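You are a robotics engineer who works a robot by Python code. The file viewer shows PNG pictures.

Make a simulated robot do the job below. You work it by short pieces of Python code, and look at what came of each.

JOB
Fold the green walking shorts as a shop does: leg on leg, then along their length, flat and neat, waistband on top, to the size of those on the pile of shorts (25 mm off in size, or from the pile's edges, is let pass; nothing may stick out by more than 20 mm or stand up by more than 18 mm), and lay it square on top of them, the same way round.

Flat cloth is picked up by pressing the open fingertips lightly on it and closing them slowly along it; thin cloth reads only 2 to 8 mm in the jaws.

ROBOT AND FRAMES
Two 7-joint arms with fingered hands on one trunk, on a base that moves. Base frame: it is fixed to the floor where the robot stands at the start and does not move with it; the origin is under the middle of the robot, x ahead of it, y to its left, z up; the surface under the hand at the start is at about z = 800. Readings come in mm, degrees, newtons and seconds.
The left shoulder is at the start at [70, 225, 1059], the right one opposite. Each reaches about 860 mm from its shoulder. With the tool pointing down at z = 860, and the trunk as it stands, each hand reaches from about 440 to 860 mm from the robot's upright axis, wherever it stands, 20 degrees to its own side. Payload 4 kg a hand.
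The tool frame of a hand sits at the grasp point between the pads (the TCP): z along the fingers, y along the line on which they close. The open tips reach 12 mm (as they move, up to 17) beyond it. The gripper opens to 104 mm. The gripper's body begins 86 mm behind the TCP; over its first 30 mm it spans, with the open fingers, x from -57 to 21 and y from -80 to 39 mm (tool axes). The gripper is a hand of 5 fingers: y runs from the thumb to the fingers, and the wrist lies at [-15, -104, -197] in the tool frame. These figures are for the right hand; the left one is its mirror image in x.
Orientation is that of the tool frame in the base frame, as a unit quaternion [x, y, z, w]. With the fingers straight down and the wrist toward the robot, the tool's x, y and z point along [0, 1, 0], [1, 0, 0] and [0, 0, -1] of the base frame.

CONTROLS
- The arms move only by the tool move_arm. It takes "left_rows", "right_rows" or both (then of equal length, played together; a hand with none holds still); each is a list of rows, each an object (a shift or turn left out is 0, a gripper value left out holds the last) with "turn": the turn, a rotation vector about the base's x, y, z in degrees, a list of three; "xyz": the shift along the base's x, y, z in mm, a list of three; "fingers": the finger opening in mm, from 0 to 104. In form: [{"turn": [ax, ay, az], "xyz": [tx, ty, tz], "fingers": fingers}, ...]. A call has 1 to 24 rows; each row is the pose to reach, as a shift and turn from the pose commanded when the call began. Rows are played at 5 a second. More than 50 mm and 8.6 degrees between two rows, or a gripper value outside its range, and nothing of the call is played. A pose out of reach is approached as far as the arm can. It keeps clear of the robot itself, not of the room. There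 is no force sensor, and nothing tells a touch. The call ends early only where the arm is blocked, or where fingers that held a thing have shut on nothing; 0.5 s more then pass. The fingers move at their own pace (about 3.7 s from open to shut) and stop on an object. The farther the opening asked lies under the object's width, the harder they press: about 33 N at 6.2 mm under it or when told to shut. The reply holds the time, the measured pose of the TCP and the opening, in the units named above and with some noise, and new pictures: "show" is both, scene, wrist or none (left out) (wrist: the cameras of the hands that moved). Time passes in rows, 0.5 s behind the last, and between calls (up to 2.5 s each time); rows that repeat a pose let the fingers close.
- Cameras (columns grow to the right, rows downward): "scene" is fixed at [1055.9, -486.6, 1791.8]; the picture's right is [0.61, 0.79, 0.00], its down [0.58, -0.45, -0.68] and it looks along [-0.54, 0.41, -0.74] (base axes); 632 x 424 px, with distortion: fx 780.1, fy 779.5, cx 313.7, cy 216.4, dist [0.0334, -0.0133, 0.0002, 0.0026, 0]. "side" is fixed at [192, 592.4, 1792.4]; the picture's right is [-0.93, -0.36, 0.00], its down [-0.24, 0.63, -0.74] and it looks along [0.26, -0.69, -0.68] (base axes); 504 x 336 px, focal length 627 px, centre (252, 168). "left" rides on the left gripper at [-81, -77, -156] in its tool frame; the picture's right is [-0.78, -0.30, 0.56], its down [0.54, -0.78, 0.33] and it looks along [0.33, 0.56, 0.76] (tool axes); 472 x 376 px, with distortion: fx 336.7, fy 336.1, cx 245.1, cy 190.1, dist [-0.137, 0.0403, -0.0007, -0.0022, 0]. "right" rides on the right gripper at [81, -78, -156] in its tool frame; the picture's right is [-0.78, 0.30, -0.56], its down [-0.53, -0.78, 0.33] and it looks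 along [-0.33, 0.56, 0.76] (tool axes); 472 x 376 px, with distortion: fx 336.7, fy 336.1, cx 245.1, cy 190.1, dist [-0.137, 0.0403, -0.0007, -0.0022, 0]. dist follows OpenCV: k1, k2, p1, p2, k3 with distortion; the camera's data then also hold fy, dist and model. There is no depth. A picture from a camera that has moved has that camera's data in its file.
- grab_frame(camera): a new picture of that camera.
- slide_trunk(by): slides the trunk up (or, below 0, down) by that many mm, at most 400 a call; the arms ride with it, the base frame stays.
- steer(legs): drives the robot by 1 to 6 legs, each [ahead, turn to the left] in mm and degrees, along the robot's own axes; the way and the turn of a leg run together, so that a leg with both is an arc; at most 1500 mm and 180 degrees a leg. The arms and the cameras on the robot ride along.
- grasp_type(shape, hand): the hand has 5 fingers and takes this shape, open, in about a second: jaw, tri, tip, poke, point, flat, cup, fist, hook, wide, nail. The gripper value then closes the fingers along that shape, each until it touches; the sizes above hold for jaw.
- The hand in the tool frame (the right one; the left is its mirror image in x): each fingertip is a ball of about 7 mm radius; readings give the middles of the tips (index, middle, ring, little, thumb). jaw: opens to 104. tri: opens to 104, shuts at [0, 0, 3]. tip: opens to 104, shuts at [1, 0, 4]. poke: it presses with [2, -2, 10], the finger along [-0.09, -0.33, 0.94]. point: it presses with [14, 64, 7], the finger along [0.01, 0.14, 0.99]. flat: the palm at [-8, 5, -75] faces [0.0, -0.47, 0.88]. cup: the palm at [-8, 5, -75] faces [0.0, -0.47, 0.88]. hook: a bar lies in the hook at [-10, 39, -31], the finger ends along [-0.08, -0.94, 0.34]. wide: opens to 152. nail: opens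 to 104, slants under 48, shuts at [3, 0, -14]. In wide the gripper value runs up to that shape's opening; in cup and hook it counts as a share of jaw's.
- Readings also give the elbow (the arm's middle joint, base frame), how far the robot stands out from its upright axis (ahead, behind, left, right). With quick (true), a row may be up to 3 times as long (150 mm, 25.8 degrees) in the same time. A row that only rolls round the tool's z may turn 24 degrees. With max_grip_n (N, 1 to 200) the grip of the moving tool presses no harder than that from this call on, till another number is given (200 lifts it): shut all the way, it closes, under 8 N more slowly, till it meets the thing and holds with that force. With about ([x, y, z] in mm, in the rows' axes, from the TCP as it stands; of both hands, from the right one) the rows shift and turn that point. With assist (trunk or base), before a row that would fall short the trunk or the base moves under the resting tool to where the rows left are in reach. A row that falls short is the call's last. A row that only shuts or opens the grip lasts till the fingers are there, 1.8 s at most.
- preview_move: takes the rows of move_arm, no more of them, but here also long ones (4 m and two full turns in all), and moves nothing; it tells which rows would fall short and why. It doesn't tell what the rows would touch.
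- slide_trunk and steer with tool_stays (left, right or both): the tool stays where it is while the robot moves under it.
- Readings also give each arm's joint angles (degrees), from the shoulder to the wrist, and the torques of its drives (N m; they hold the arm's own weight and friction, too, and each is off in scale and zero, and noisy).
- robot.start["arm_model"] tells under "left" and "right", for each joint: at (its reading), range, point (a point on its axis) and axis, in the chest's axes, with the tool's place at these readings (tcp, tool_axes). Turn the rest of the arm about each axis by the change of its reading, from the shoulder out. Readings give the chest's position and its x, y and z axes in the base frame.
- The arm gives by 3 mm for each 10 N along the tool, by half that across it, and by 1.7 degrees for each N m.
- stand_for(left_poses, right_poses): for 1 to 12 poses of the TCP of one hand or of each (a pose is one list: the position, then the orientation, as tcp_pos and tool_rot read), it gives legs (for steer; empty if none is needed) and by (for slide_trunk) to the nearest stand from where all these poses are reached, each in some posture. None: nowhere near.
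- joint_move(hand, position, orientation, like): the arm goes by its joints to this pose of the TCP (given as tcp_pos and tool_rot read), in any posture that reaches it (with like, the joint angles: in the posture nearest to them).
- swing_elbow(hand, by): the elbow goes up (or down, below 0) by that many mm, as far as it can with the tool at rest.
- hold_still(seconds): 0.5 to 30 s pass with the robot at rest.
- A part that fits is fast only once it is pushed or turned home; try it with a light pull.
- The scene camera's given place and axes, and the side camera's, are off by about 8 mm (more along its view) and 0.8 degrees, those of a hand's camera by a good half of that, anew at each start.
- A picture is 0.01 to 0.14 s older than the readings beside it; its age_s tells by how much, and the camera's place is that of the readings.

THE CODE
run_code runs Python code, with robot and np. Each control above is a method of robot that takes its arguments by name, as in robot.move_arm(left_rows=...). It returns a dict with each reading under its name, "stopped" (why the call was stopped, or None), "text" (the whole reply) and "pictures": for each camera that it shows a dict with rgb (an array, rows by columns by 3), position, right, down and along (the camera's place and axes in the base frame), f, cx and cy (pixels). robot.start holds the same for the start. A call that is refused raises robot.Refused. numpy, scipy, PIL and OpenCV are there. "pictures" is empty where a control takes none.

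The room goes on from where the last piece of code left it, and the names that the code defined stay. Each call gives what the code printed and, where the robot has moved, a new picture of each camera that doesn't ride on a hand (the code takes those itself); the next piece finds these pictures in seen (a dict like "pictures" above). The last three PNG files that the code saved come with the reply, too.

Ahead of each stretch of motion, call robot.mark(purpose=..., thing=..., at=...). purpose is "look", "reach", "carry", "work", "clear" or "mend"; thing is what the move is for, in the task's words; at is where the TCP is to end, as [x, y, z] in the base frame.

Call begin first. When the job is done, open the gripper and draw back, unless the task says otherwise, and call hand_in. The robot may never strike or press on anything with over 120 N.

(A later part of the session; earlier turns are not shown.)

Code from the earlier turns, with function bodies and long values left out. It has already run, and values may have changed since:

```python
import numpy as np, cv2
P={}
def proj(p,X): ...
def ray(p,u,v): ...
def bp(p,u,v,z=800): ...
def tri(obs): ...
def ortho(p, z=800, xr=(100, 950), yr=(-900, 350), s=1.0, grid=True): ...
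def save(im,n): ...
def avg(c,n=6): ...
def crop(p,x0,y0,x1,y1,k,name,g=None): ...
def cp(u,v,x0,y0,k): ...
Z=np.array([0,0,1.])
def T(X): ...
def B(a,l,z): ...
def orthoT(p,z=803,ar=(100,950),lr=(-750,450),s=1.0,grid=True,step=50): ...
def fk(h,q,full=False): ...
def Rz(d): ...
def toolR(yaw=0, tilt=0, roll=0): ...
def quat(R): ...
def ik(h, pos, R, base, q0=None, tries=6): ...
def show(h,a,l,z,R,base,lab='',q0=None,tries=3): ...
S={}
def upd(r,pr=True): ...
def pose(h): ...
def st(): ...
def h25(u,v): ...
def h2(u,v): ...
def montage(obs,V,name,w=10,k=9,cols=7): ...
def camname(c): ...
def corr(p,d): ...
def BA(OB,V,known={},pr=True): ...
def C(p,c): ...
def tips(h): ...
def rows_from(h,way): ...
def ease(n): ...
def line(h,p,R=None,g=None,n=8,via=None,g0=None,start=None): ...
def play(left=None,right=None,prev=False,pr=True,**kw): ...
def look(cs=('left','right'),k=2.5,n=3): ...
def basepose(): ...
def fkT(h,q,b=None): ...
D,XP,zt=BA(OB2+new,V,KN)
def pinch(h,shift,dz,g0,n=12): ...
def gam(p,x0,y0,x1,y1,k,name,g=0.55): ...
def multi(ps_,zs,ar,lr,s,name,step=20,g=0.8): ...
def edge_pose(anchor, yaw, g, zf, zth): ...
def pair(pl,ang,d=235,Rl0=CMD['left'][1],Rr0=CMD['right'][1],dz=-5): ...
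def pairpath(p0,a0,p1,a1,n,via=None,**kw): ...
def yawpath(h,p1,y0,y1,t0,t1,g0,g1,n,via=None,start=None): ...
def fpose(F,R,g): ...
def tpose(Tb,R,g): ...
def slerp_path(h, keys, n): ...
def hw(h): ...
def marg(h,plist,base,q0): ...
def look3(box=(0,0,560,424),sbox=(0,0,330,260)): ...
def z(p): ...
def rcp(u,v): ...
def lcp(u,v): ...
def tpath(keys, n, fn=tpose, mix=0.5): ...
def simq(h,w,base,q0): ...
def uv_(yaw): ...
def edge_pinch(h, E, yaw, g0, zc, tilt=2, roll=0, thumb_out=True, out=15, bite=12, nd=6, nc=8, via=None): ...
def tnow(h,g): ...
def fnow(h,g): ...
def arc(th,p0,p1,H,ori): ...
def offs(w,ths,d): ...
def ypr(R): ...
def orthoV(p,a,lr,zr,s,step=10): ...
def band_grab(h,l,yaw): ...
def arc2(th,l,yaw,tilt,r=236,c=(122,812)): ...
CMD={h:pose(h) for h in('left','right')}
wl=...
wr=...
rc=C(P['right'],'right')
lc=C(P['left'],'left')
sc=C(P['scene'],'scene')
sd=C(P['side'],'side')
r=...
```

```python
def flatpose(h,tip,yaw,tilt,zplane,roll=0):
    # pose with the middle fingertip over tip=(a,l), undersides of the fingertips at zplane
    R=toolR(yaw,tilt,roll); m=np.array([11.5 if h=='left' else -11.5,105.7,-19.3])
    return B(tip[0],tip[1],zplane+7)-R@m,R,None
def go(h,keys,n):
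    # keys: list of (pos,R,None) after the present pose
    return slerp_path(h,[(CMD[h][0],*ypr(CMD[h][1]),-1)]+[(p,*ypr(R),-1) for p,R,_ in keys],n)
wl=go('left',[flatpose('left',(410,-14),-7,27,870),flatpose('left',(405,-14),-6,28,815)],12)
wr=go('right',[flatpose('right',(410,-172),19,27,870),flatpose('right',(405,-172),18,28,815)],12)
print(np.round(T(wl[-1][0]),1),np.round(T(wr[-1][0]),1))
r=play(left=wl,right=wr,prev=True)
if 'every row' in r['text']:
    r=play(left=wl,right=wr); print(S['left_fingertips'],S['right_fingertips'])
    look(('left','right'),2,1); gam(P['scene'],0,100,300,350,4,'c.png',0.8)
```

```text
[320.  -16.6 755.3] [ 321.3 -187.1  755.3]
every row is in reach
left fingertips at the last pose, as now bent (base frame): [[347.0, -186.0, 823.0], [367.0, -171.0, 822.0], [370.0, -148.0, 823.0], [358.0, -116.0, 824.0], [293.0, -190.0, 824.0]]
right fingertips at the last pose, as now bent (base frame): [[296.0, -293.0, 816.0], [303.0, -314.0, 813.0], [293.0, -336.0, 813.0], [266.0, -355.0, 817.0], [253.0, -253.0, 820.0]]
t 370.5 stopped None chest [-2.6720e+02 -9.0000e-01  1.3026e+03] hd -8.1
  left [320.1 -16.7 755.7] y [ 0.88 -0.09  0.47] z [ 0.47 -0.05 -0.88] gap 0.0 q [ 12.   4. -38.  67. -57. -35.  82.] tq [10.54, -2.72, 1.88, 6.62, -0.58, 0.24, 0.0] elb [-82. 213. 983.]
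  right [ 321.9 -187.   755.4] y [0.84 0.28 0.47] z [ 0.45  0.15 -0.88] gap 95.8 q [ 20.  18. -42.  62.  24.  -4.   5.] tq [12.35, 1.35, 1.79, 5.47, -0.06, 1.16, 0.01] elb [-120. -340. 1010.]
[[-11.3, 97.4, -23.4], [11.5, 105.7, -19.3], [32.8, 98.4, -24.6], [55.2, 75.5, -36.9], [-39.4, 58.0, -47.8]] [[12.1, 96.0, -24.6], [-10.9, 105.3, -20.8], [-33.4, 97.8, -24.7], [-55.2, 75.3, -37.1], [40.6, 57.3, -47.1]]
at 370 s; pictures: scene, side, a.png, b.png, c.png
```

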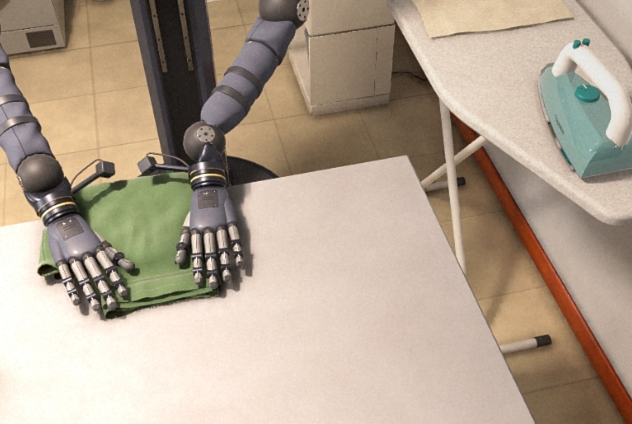

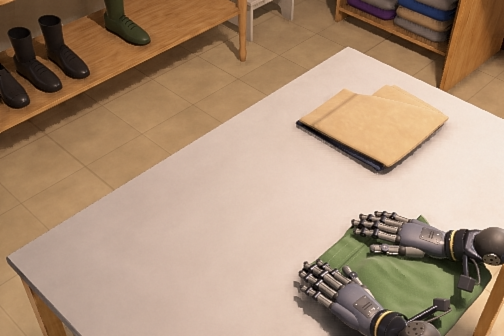

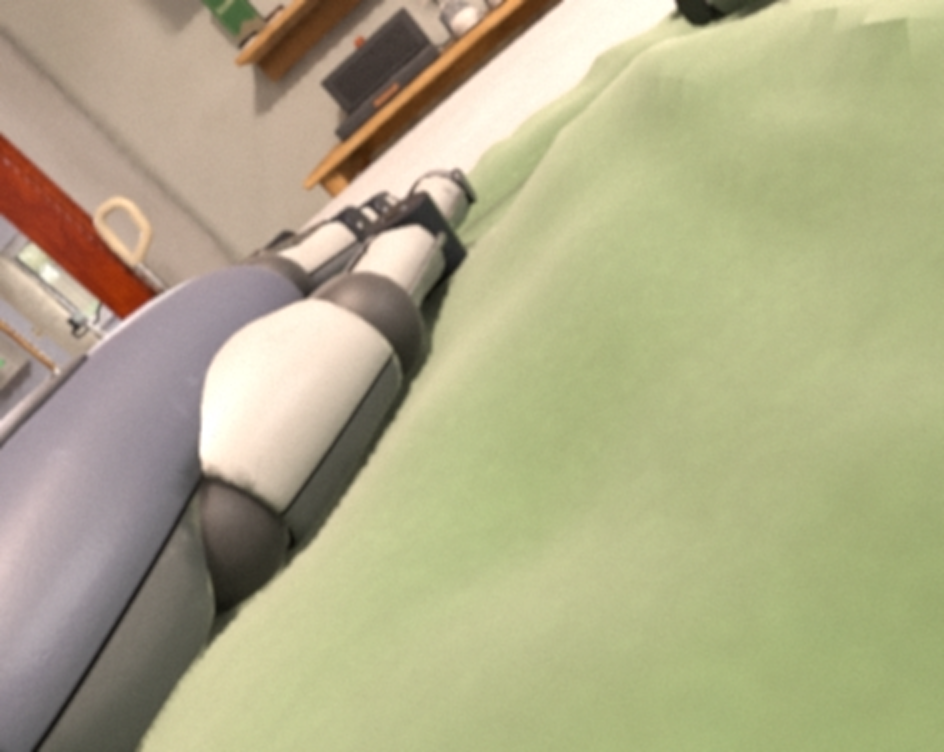

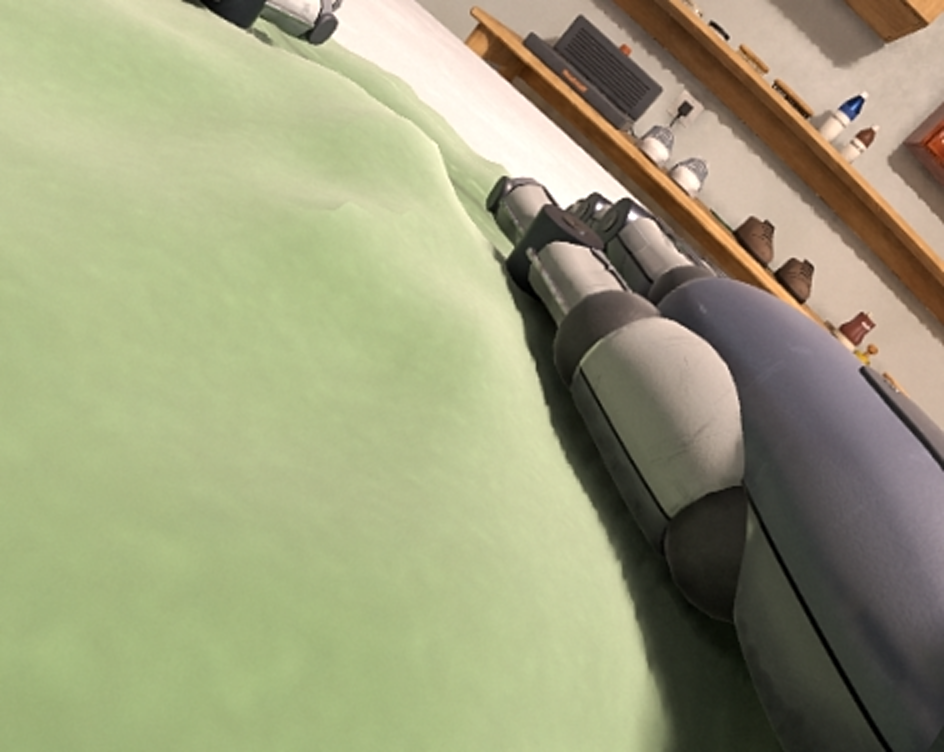

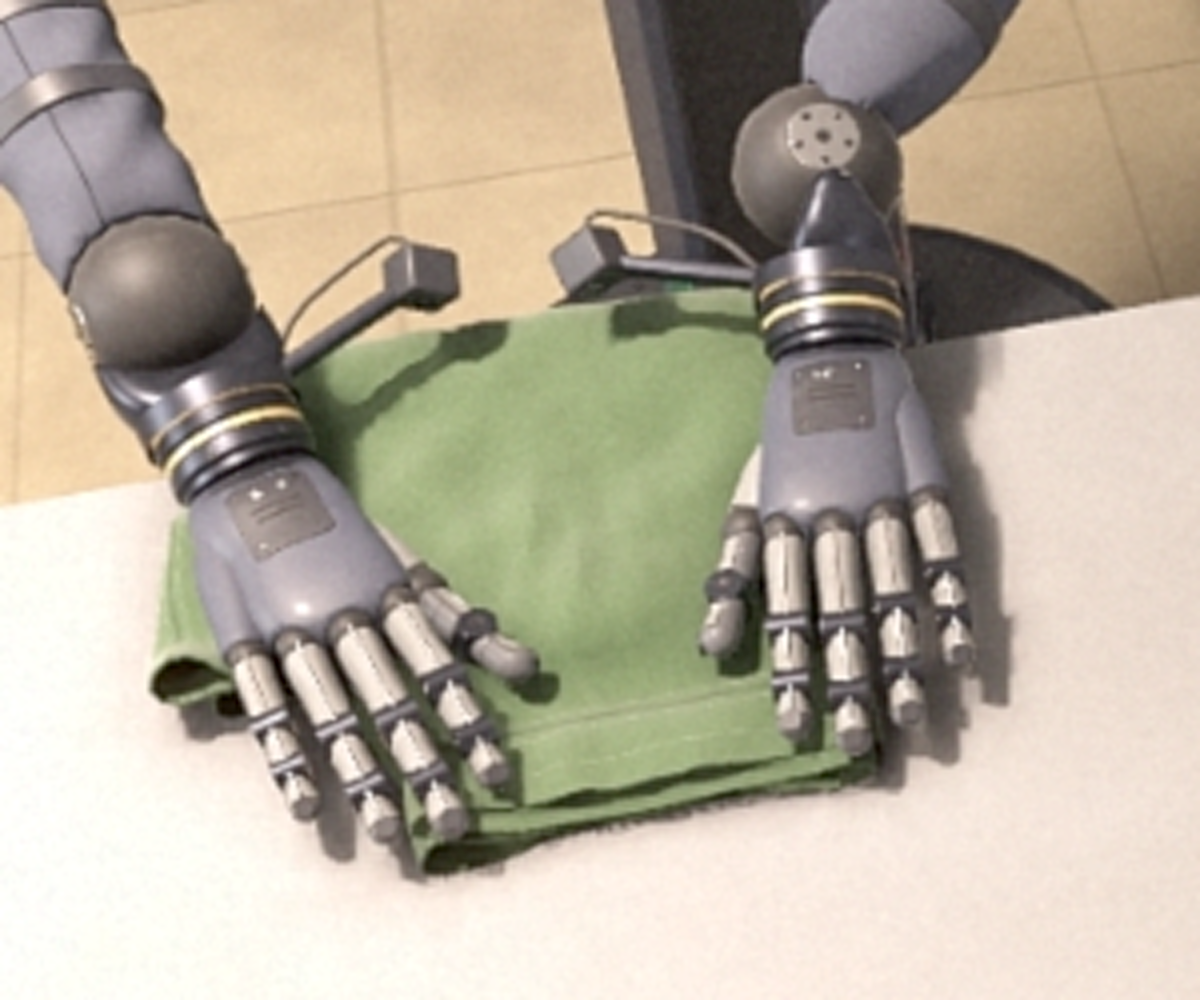

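```python
wl=line('left',CMD['left'][0]-11*Z,None,None,n=4); wr=line('right',CMD['right'][0]-11*Z,None,None,n=4)
wl+=[wl[-1]]*3; wr+=[wr[-1]]*3
r=play(left=wl,right=wr); print(np.round(T(wl[-1][0]),1),S['left_fingertips'],S['right_fingertips'])
look(('scene',),1,1); gam(P['scene'],0,100,300,350,4,'a.png',0.8)
```

```text
t 372.0 stopped None chest [-2.6920e+02 -8.0000e-01  1.3027e+03] hd -8.1
  left [319.7 -18.  748.9] y [ 0.88 -0.09  0.47] z [ 0.47 -0.06 -0.88] gap 0.0 q [ 12.   4. -38.  65. -59. -34.  84.] tq [6.74, -1.18, 1.52, 3.12, -0.09, 0.0, -0.27] elb [-80. 209. 984.]
  right [ 322.3 -186.9  748.9] y [0.84 0.27 0.47] z [ 0.44  0.15 -0.88] gap 95.8 q [ 21.  18. -44.  59.  25.  -2.   5.] tq [9.0, 1.87, 0.49, 3.5, -0.27, 0.04, -0.2] elb [-113. -339. 1012.]
[320.  -16.6 744.3] [[-12.4, 97.9, -25.7], [11.3, 105.6, -20.2], [32.8, 98.4, -24.6], [55.2, 75.5, -36.9], [-36.0, 57.6, -46.8]] [[12.1, 96.0, -24.6], [-10.5, 106.1, -18.6], [-33.4, 97.8, -24.7], [-55.2, 75.3, -37.1], [40.0, 57.3, -47.0]]
at 374 s; pictures: scene, side, a.png
```

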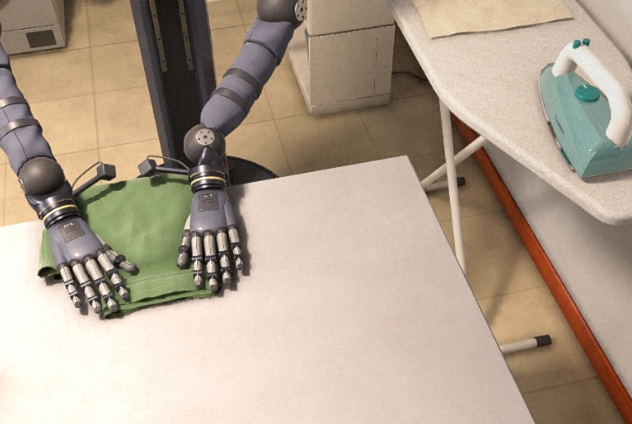

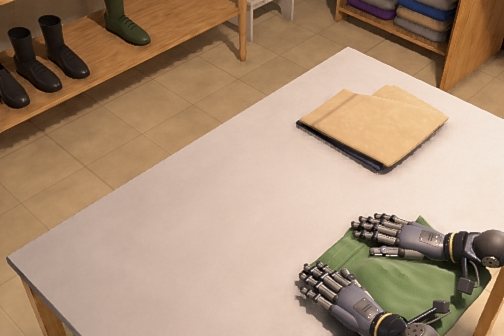

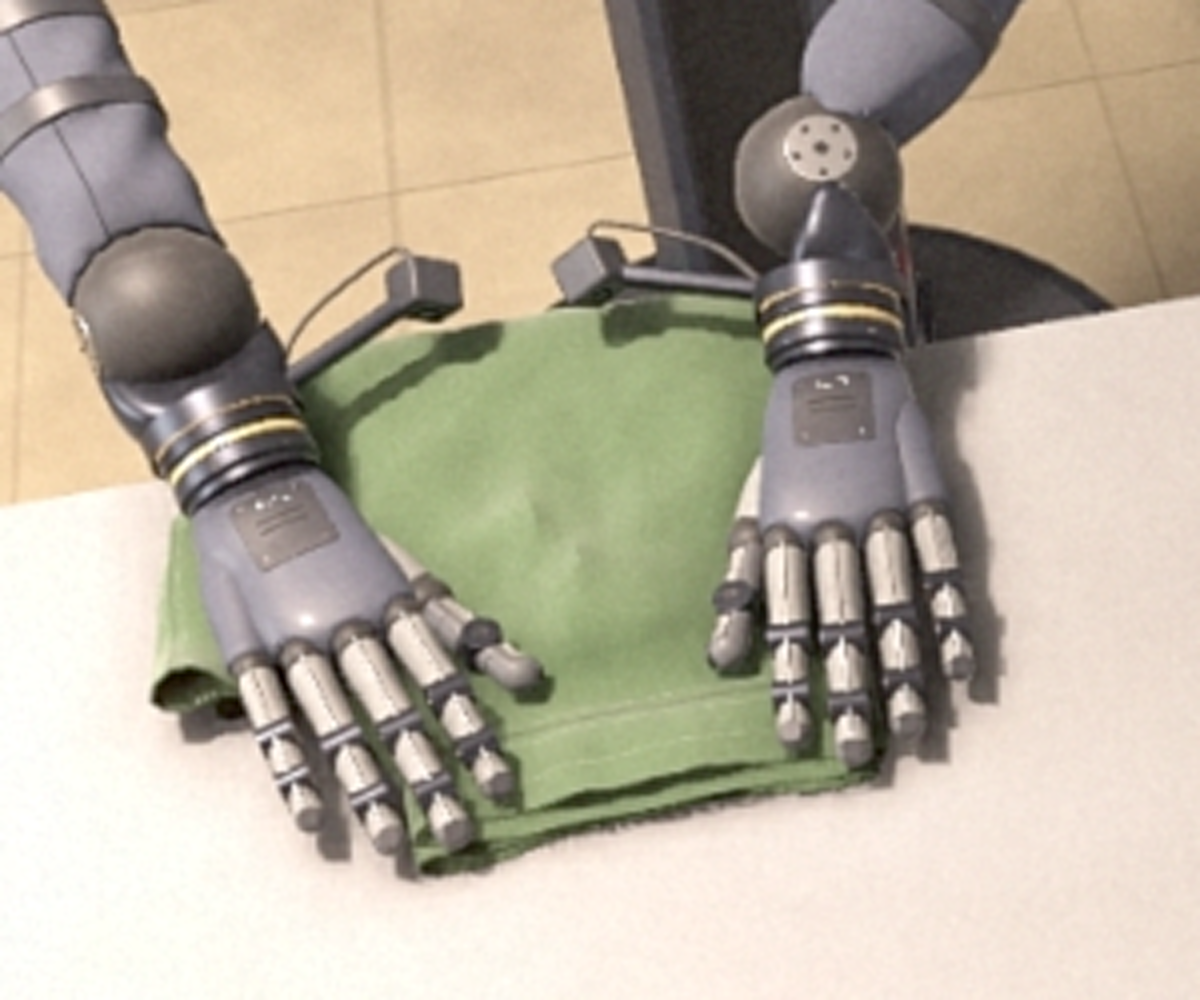

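```python
wl=go('left',[flatpose('left',(405,-14),-6,28,840),flatpose('left',(340,60),-12,28,900)],10)
wr=go('right',[flatpose('right',(405,-172),18,28,845),flatpose('right',(335,-275),8,28,890)],10)
r=play(left=wl,right=wr,prev=True)
if 'every row' in r['text']:
    r=play(left=wl,right=wr)
    for c in P: P[c]=avg(c,3)
    gam(P['scene'],40,160,250,330,6,'a.png',0.7); gam(P['side'],290,180,504,336,5,'b.png',0.7)
    save(np.hstack([cv2.resize(P[c]['rgb'],None,fx=1.7,fy=1.7) for c in('left','right')]),'c.png')
```

```text
every row is in reach
left fingertips at the last pose, as now bent (base frame): [[314.0, -91.0, 908.0], [336.0, -78.0, 908.0], [341.0, -55.0, 908.0], [333.0, -22.0, 909.0], [264.0, -85.0, 909.0]]
right fingertips at the last pose, as now bent (base frame): [[197.0, -358.0, 897.0], [202.0, -383.0, 898.0], [187.0, -402.0, 898.0], [156.0, -417.0, 898.0], [160.0, -317.0, 898.0]]
t 376.1 stopped None chest [-2.6750e+02 -7.0000e-01  1.3025e+03] hd -8.1
  left [254.5  66.8 840.7] y [ 0.86 -0.18  0.47] z [ 0.46 -0.1  -0.88] gap 0.0 q [ -1.  26. -37. 104. -34. -41.  63.] tq [7.83, 1.37, 3.57, 6.64, -0.68, 0.57, 0.02] elb [-136.  343. 1001.]
  right [ 249.6 -275.3  830.7] y [0.87 0.12 0.47] z [ 0.46  0.06 -0.88] gap 95.8 q [ -1.  25. -19.  94.  15. -20.   9.] tq [7.36, 4.78, 2.51, 6.93, -0.18, 1.09, -0.05] elb [-234. -368. 1000.]
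at 376 s; pictures: scene, side, a.png, b.png, c.png
```

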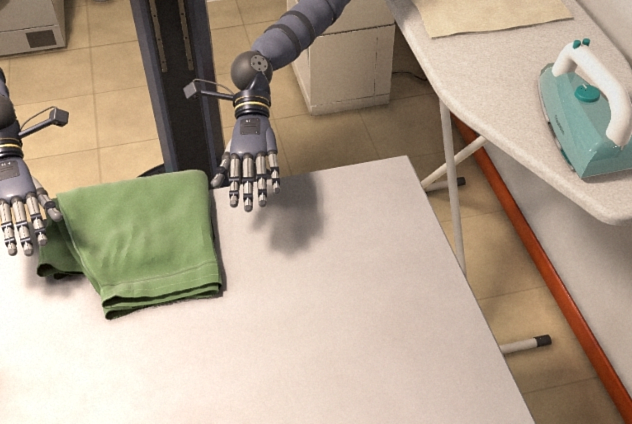

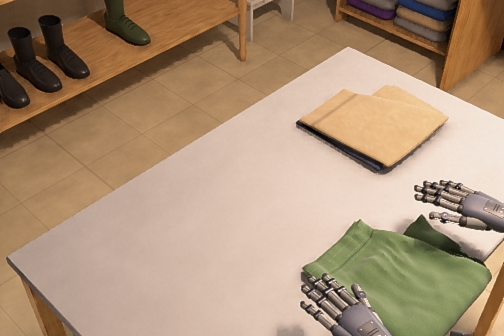

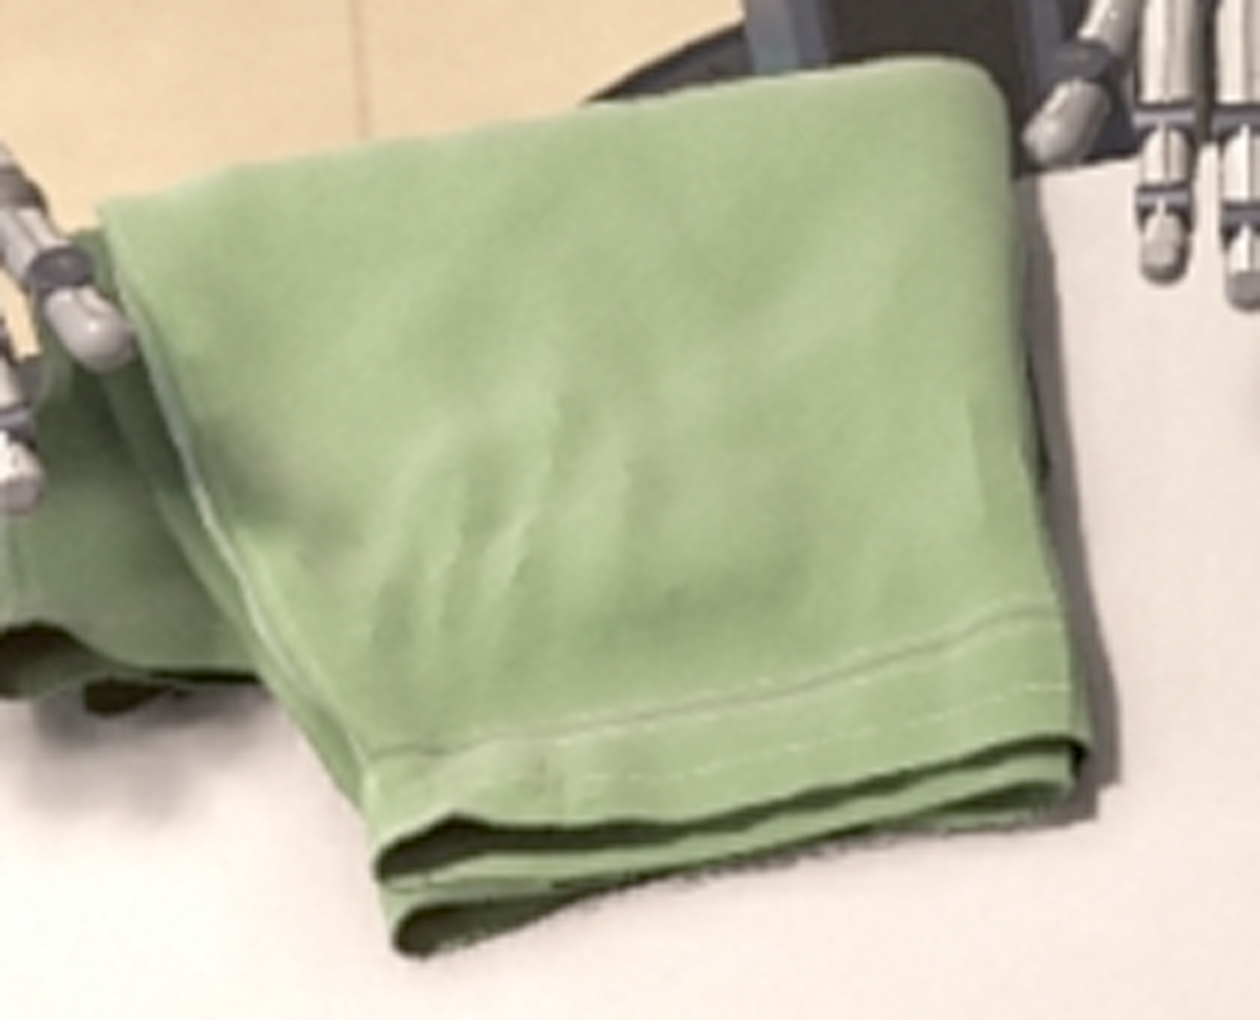

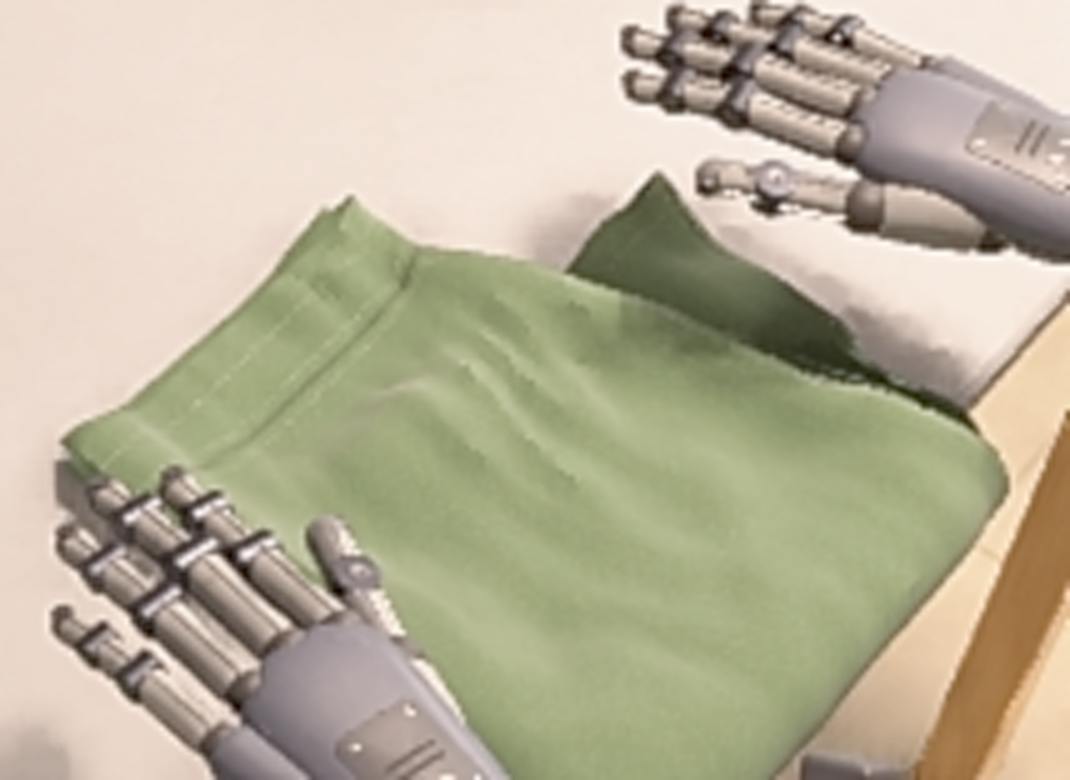

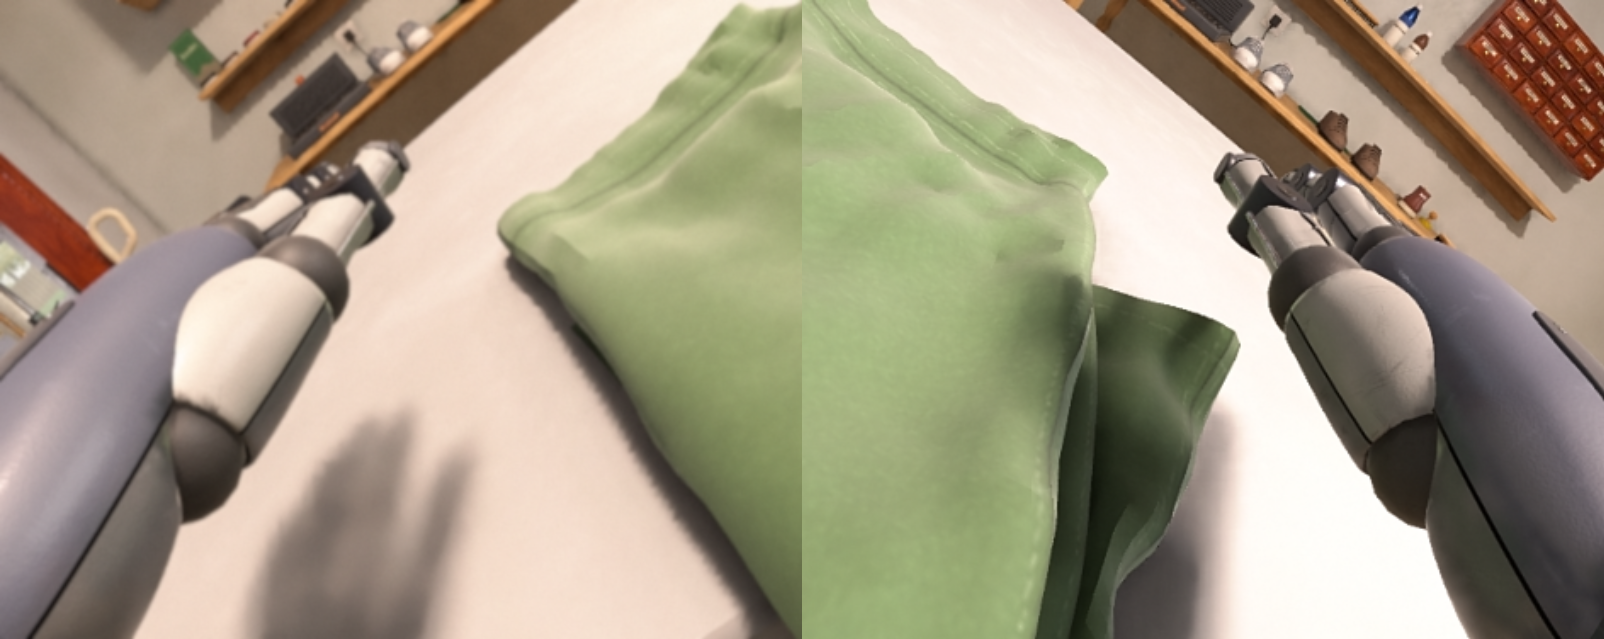

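```python
look(('left','right','side'),k=2.2,n=4); st()
print(P.keys())
```

```text
t 376.1 stopped None chest [-2.6750e+02 -7.0000e-01  1.3025e+03] hd -8.1
  left [254.5  66.8 840.7] y [ 0.86 -0.18  0.47] z [ 0.46 -0.1  -0.88] gap 0.0 q [ -1.  26. -37. 104. -34. -41.  63.] tq [7.83, 1.37, 3.57, 6.64, -0.68, 0.57, 0.02] elb [-136.  343. 1001.]
  right [ 249.6 -275.3  830.7] y [0.87 0.12 0.47] z [ 0.46  0.06 -0.88] gap 95.8 q [ -1.  25. -19.  94.  15. -20.   9.] tq [7.36, 4.78, 2.51, 6.93, -0.18, 1.09, -0.05] elb [-234. -368. 1000.]
dict_keys(['scene', 'side', 'left', 'right'])
at 376 s; pictures: a.png, b.png, c.png
```

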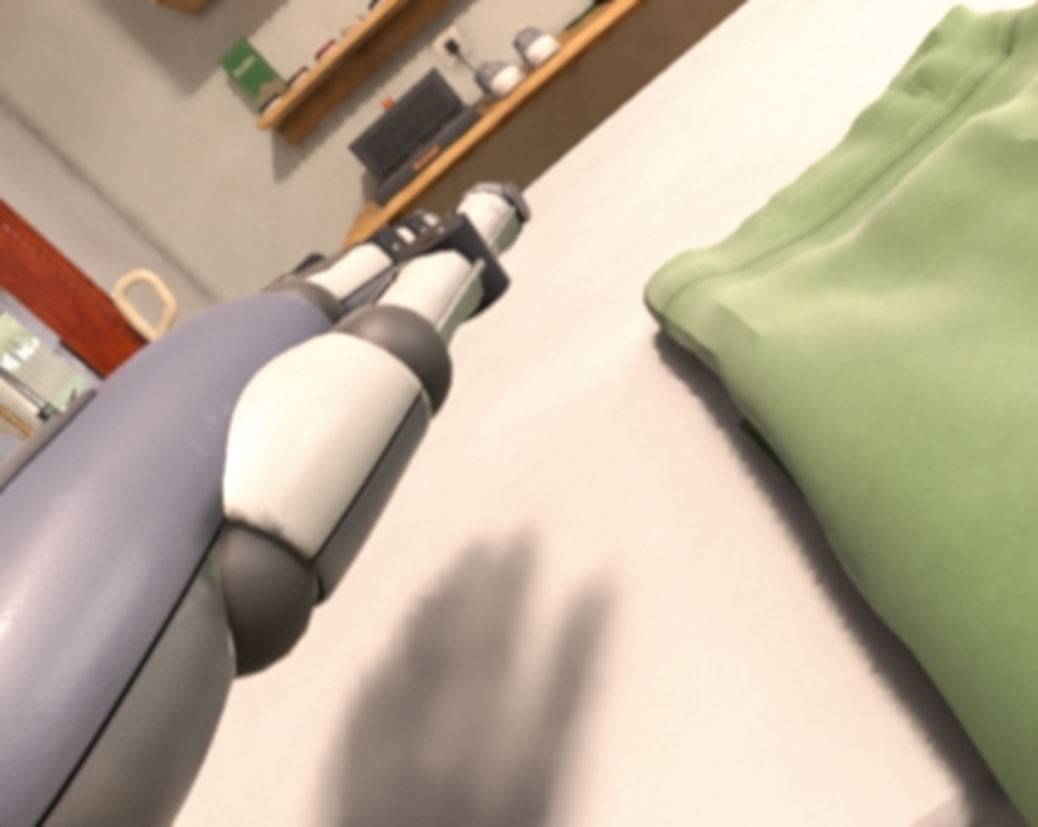

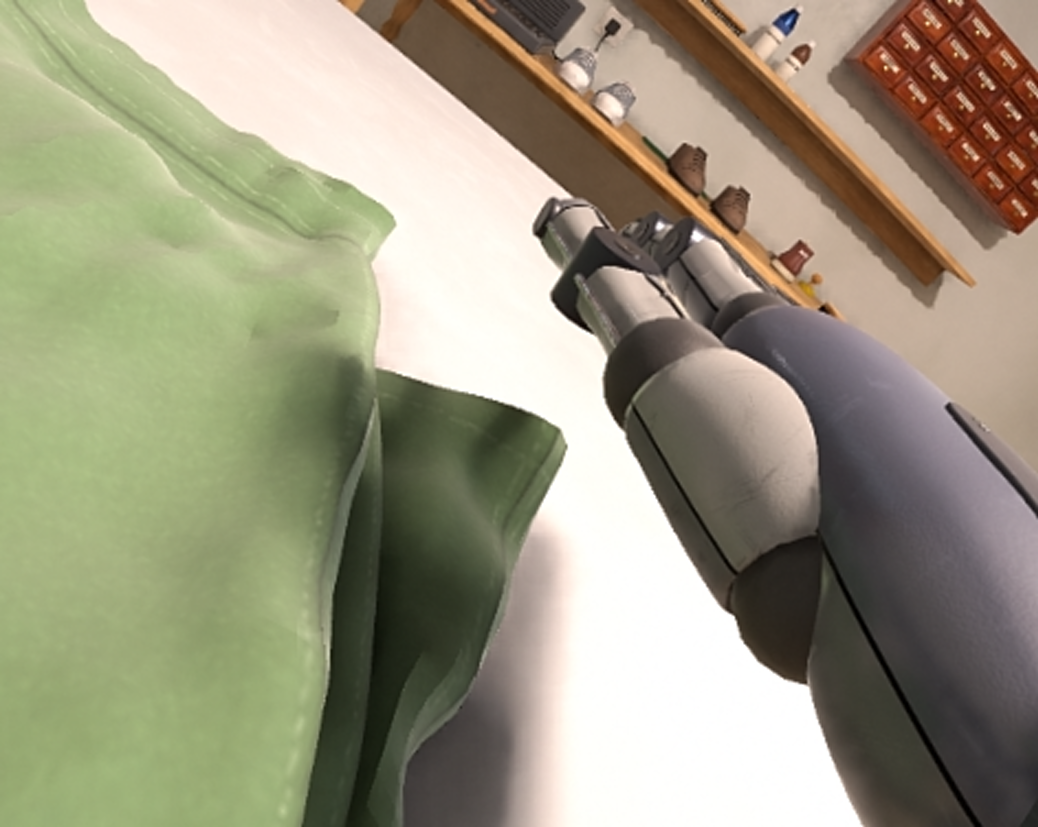

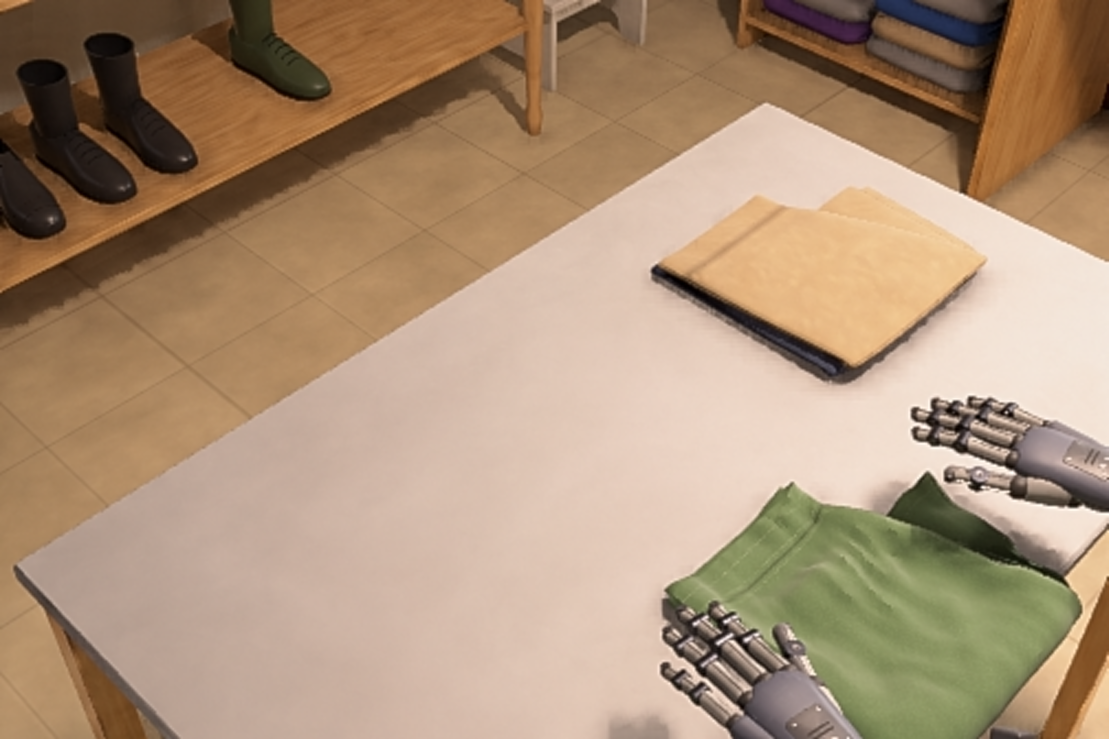

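```python
print(D.keys())
sc=C(P['scene'],'scene') if 'scene' in D else P['scene']; sd=C(P['side'],'side') if 'side' in D else P['side']
multi([sc,sd],[828],(80,470),(-350,80),1.6,'a.png',20)
multi([sd],[826],(400,790),(-720,-290),1.8,'b.png',20)
gam(P['scene'],0,0,632,424,2,'c.png',0.8)
```

```text
dict_keys(['scene', 'side', 'left', 'right'])
at 376 s; pictures: a.png, b.png, c.png
```

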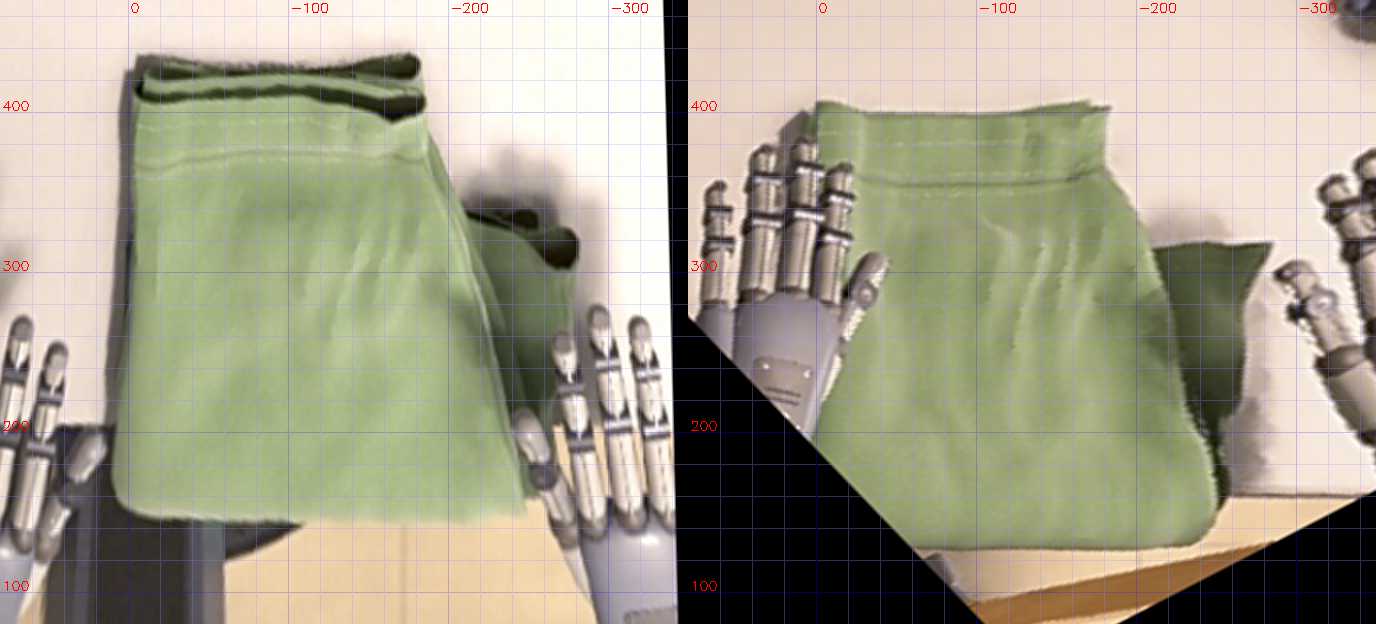

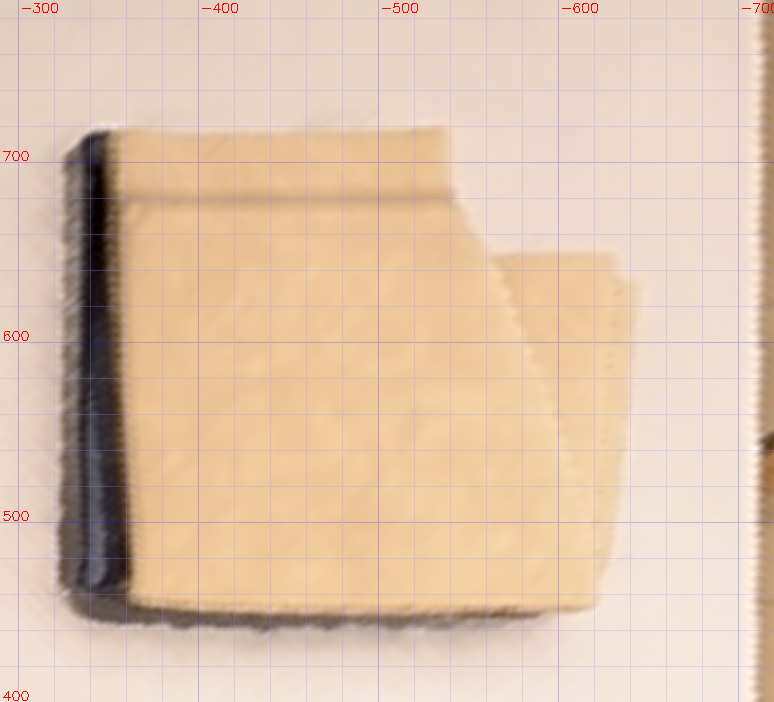

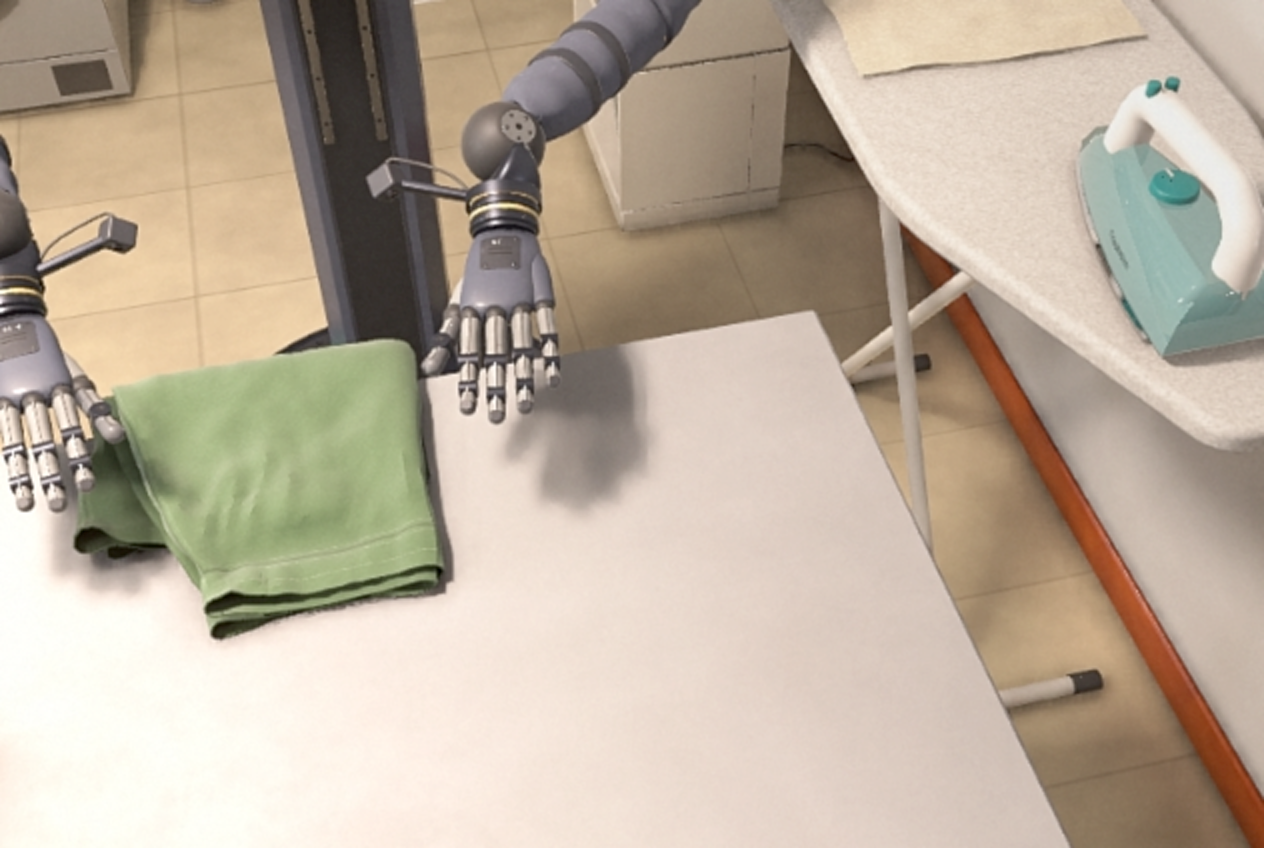

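```python
am=robot.start['arm_model']
for h in('left','right'): print(h,[j['range'] for j in am[h]['joints']] if 'joints' in am[h] else am[h])
# obstacles on the floor
print('cab',np.round(T(bp(sc,65,47,0))),np.round(T(bp(sc,0,55,0))),'shelf',np.round(T(bp(sd,443,89,0))),np.round(T(bp(sd,336,21,0))))
YW={'left':-20,'right':20}; FL={'left':-22,'right':-215}
def grab_keys(h,tl=44):
    l=FL[h]; y=YW[h]
    return [(160,l,905,y,36,0,104),(160,l,876,y,tl,0,100),(175,l,850,y,tl,0,90),(178,l,832,y,tl,0,78),(178,l,816.5,y,tl,0,62)]
base=(-267.5,-0.7,-8.1,1302.5)
for h in('left','right'):
    q=S[h+'_joint angles']
    for k in grab_keys(h)+[(178,FL[h],819,YW[h],44,0,0),(260,FL[h],910,YW[h],44,0,0),(340,FL[h],1000,YW[h],44,0,0),(400,FL[h],1110,YW[h],44,0,0)]:
        p,R,g=fpose(B(*k[:3]),toolR(*k[3:6]),k[6]); q=show(h,*np.round(T(p)),R,base,'',q,1)
```

```text
left {'at': [94.1, 24.24, -68.34, 91.42, 60.27, -96.64, 59.71], 'range': [[-66.0, 170.0], [-23.0, 147.0], [-147.0, 147.0], [2.0, 144.0], [-164.0, 164.0], [-115.0, 115.0], [-172.0, 172.0]], 'point': [[69.8, 155.1, 0.1], [69.8, 225.1, 0.0], [159.9, 265.8, 6.5], [377.1, 343.7, 29.5], [428.3, 266.4, 70.1], [498.2, 85.7, 153.1], [531.3, 85.7, 109.2]], 'axis': [[0.0, -1.0, 0.0001], [-0.0717, 0.0001, 0.9974], [-0.9095, -0.4105, -0.0653], [0.2177, -0.3366, -0.9161], [-0.3315, 0.8574, -0.3938], [-0.6892, -0.5051, -0.5196], [-0.6017, -0.0006, 0.7987]], 'slides': [False, False, False, False, False, False, False], 'tcp': [602.6, 70.8, -44.2], 'tool_axes': [[-0.0011, 1.0, -0.0001], [1.0, 0.0011, -0.0001], [-0.0001, -0.0001, -1.0]]}
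right {'at': [22.33, 117.3, -5.24, 112.68, 108.56, -61.56, 20.45], 'range': [[-66.0, 170.0], [-23.0, 147.0], [-147.0, 147.0], [2.0, 144.0], [-164.0, 164.0], [-115.0, 115.0], [-172.0, 172.0]], 'point': [[69.8, -154.9, 0.1], [69.8, -224.9, 0.1], [52.6, -312.8, 42.1], [31.4, -518.9, 146.2], [129.3, -505.5, 167.9], [328.6, -441.4, 192.4], [361.8, -441.5, 148.5]], 'axis': [[0.0, -1.0, 0.0001], [-0.925, 0.0, -0.38], [-0.1743, -0.8886, 0.4243], [-0.2517, 0.4568, 0.8532], [0.9455, 0.3041, 0.1162], [0.2758, -0.9379, 0.2104], [0.6023, -0.002, -0.7982]], 'slides': [False, False, False, False, False, False, False], 'tcp': [433.2, -426.7, -4.8], 'tool_axes': [[0.0034, 1.0, 0.0001], [1.0, -0.0034, 0.0006], [0.0006, 0.0001, -1.0]]}
cab [-1516.  -383.     0.] [-1525.  -626.     0.] shelf [ 1025. -1862.     0.] [ 1818. -2023.     0.]
 left (np.float64(113.0), np.float64(-5.0), np.float64(874.0)) err 0.0 margin 27 [-10.  29. -56. 117. -63. -50.  79.] elbow [-185.  364. 1009.]
 left (np.float64(119.0), np.float64(-7.0), np.float64(839.0)) err 0.0 margin 40 [ -6.  29. -63. 104. -82. -51. 102.] elbow [-168.  360. 1006.]
 left (np.float64(137.0), np.float64(-8.0), np.float64(817.0)) err 0.0 margin 46 [ -3.  28. -64.  98. -83. -51. 106.] elbow [-151.  351. 1003.]
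 left (np.float64(144.0), np.float64(-10.0), np.float64(803.0)) err 0.0 margin 50 [ -1.  27. -65.  94. -84. -51. 109.] elbow [-144.  344. 1000.]
 left (np.float64(150.0), np.float64(-12.0), np.float64(793.0)) err 0.0 margin 49 [  0.  26. -65.  91. -85. -51. 111.] elbow [-138.  338.  998.]
 left (np.float64(171.0), np.float64(-19.0), np.float64(817.0)) err 0.0 margin 48 [  1.  25. -61.  95. -81. -47. 105.] elbow [-136.  335.  997.]
 left (np.float64(253.0), np.float64(-19.0), np.float64(908.0)) err 0.0 margin 39 [  6.  25. -50. 105. -56. -40.  80.] elbow [-106.  330.  999.]
 left (np.float64(333.0), np.float64(-19.0), np.float64(998.0)) err 0.0 margin 37 [ 20.  25. -46. 107. -30. -43.  61.] elbow [ -35.  321. 1019.]
 left (np.float64(393.0), np.float64(-19.0), np.float64(1108.0)) err 0.0 margin 37 [ 34.  22. -40. 107.  -9. -50.  45.] elbow [  33.  299. 1054.]
 right (np.float64(113.0), np.float64(-232.0), np.float64(874.0)) err 0.0 margin 29 [-24.  40. -20. 115. -20.  -5.  46.] elbow [-346. -427. 1061.]
 right (np.float64(119.0), np.float64(-230.0), np.float64(839.0)) err 0.0 margin 41 [-24.  31. -18. 103.  -3.  12.  22.] elbow [-351. -384. 1034.]
 right (np.float64(137.0), np.float64(-229.0), np.float64(817.0)) err 0.0 margin 48 [-18.  32. -24.  96.  11.  15.  10.] elbow [-324. -390. 1027.]
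 right (np.float64(144.0), np.float64(-227.0), np.float64(803.0)) err 0.0 margin 51 [-15.  33. -28.  92.  20.  17.   2.] elbow [-308. -395. 1025.]
 right (np.float64(150.0), np.float64(-225.0), np.float64(793.0)) err 0.0 margin 55 [-10.  35. -35.  89.  34.  20.  -8.] elbow [-289. -408. 1028.]
 right (np.float64(171.0), np.float64(-218.0), np.float64(817.0)) err 0.0 margin 51 [ -6.  38. -39.  93.  51.  18. -22.] elbow [-270. -422. 1034.]
 right (np.float64(253.0), np.float64(-218.0), np.float64(908.0)) err 0.0 margin 44 [  0.  32. -26. 100.  32.  -5.  -4.] elbow [-234. -399. 1017.]
 right (np.float64(333.0), np.float64(-218.0), np.float64(998.0)) err 0.0 margin 44 [ 20.  35. -35. 100.  18. -16.  22.] elbow [-145. -429. 1050.]
 right (np.float64(393.0), np.float64(-218.0), np.float64(1108.0)) err 0.0 margin 47 [ 38.  34. -37.  97.  32. -29.  17.] elbow [ -71. -432. 1092.]
at 376 s; pictures: none, as the robot has not moved
```

```python
DL=-362
lay=[(730,1105),(690,1048),(600,968),(495,843),(440,880)]
def score(base,pr=False):
    out=[]
    for h,q0 in(('left',[34,22,-40,107,-9,-50,45]),('right',[38,34,-37,97,32,-29,17])):
        q=q0; ms=[];es=[];j6=[];j4=[]
        for a,z in lay:
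            p,R,g=fpose(B(a,FL[h]+DL,z),toolR(YW[h],44,0),0); q,e,m,el=ik(h,p,R,base,q,1); ms.append(m);es.append(e);j6.append(q[5]);j4.append(q[3])
            if pr: print(h,a,z,np.round(q),round(e,1),np.round(el))
        out.append((round(max(es),1),round(min(ms)),np.round(j6).astype(int).tolist(),round(min(j4))))
    return out
for b in [(-50,-330,-30),(-20,-330,-30),(-30,-380,-20),(0,-380,-20),(0,-420,-10),(-40,-420,-10),(0,-300,-35),(0,-470,0)]:
    print(b,score((*b,1302.5)))
```

```text
(-50, -330, -30) [(np.float64(0.0), 33, [-44, -42, -44, -48, -57], 99), (np.float64(9.8), 5, [24, 15, 5, 14, 5], 7)]
(-20, -330, -30) [(np.float64(0.0), 30, [-48, -45, -47, -53, -60], 102), (np.float64(0.0), 20, [12, 6, 1, 12, 4], 34)]
(-30, -380, -20) [(np.float64(0.0), 32, [-41, -39, -40, -44, -52], 99), (np.float64(0.0), 34, [-7, -8, -8, 6, -1], 55)]
(0, -380, -20) [(np.float64(0.0), 30, [-45, -42, -43, -48, -56], 102), (np.float64(0.0), 38, [-13, -12, -11, 5, -1], 66)]
(0, -420, -10) [(np.float64(0.0), 31, [-40, -37, -37, -39, -47], 99), (np.float64(0.0), 37, [-22, -20, -17, -16, -10], 80)]
(-40, -420, -10) [(np.float64(0.0), 35, [-35, -33, -34, -35, -40], 89), (np.float64(0.0), 41, [-16, -15, -14, 3, -5], 67)]
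(0, -300, -35) [(np.float64(0.0), 27, [-53, -50, -51, -58, -65], 103), (np.float64(0.0), 15, [19, 12, 6, 16, 8], 28)]
(0, -470, 0) [(np.float64(0.0), 33, [-33, -30, -29, -29, -34], 90), (np.float64(0.0), 33, [-32, -28, -26, -26, -33], 91)]
at 376 s; pictures: none, as the robot has not moved
```

```python
for a,l in [(100,-700),(200,-850),(300,-950),(400,-950),(250,-1100),(500,-900)]:
    print(a,l,[ (np.round(proj(sd,B(a,l,z))).astype(int).tolist()) for z in (0,850,1100)],[ (np.round(proj(sc,B(a,l,z))).astype(int).tolist()) for z in (0,850,1100)])
gam(P['side'],0,0,504,336,2.2,'a.png',0.7)
p0=robot.start['pictures']; print(p0.keys())
for c,n in(('right','b.png'),('left','c.png')):
    if c in p0: gam(p0[c],0,0,472,376,2,n,0.7); print(c,np.round(T(p0[c]['position'])),np.round(T(p0[c]['along']),2))
```

```text
100 -700 [[504, 360], [607, 160], [655, 66]] [[-47, 446], [-231, 213], [-325, 93]]
200 -850 [[498, 312], [589, 112], [631, 21]] [[-118, 501], [-352, 278], [-477, 159]]
300 -950 [[486, 279], [567, 79], [603, -9]] [[-171, 555], [-452, 346], [-605, 230]]
400 -950 [[461, 263], [531, 65], [562, -22]] [[-179, 602], [-482, 408], [-652, 296]]
250 -1100 [[519, 263], [608, 64], [648, -22]] [[-240, 550], [-555, 339], [-724, 223]]
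500 -900 [[429, 256], [489, 58], [514, -28]] [[-162, 647], [-471, 468], [-650, 363]]
dict_keys(['scene', 'right', 'left', 'side'])
right [ 463. -178. 1208.] [ 0.64 -0.09 -0.76]
left [ 489.  195. 1171.] [ 0.38  0.52 -0.76]
at 376 s; pictures: a.png, b.png, c.png
```

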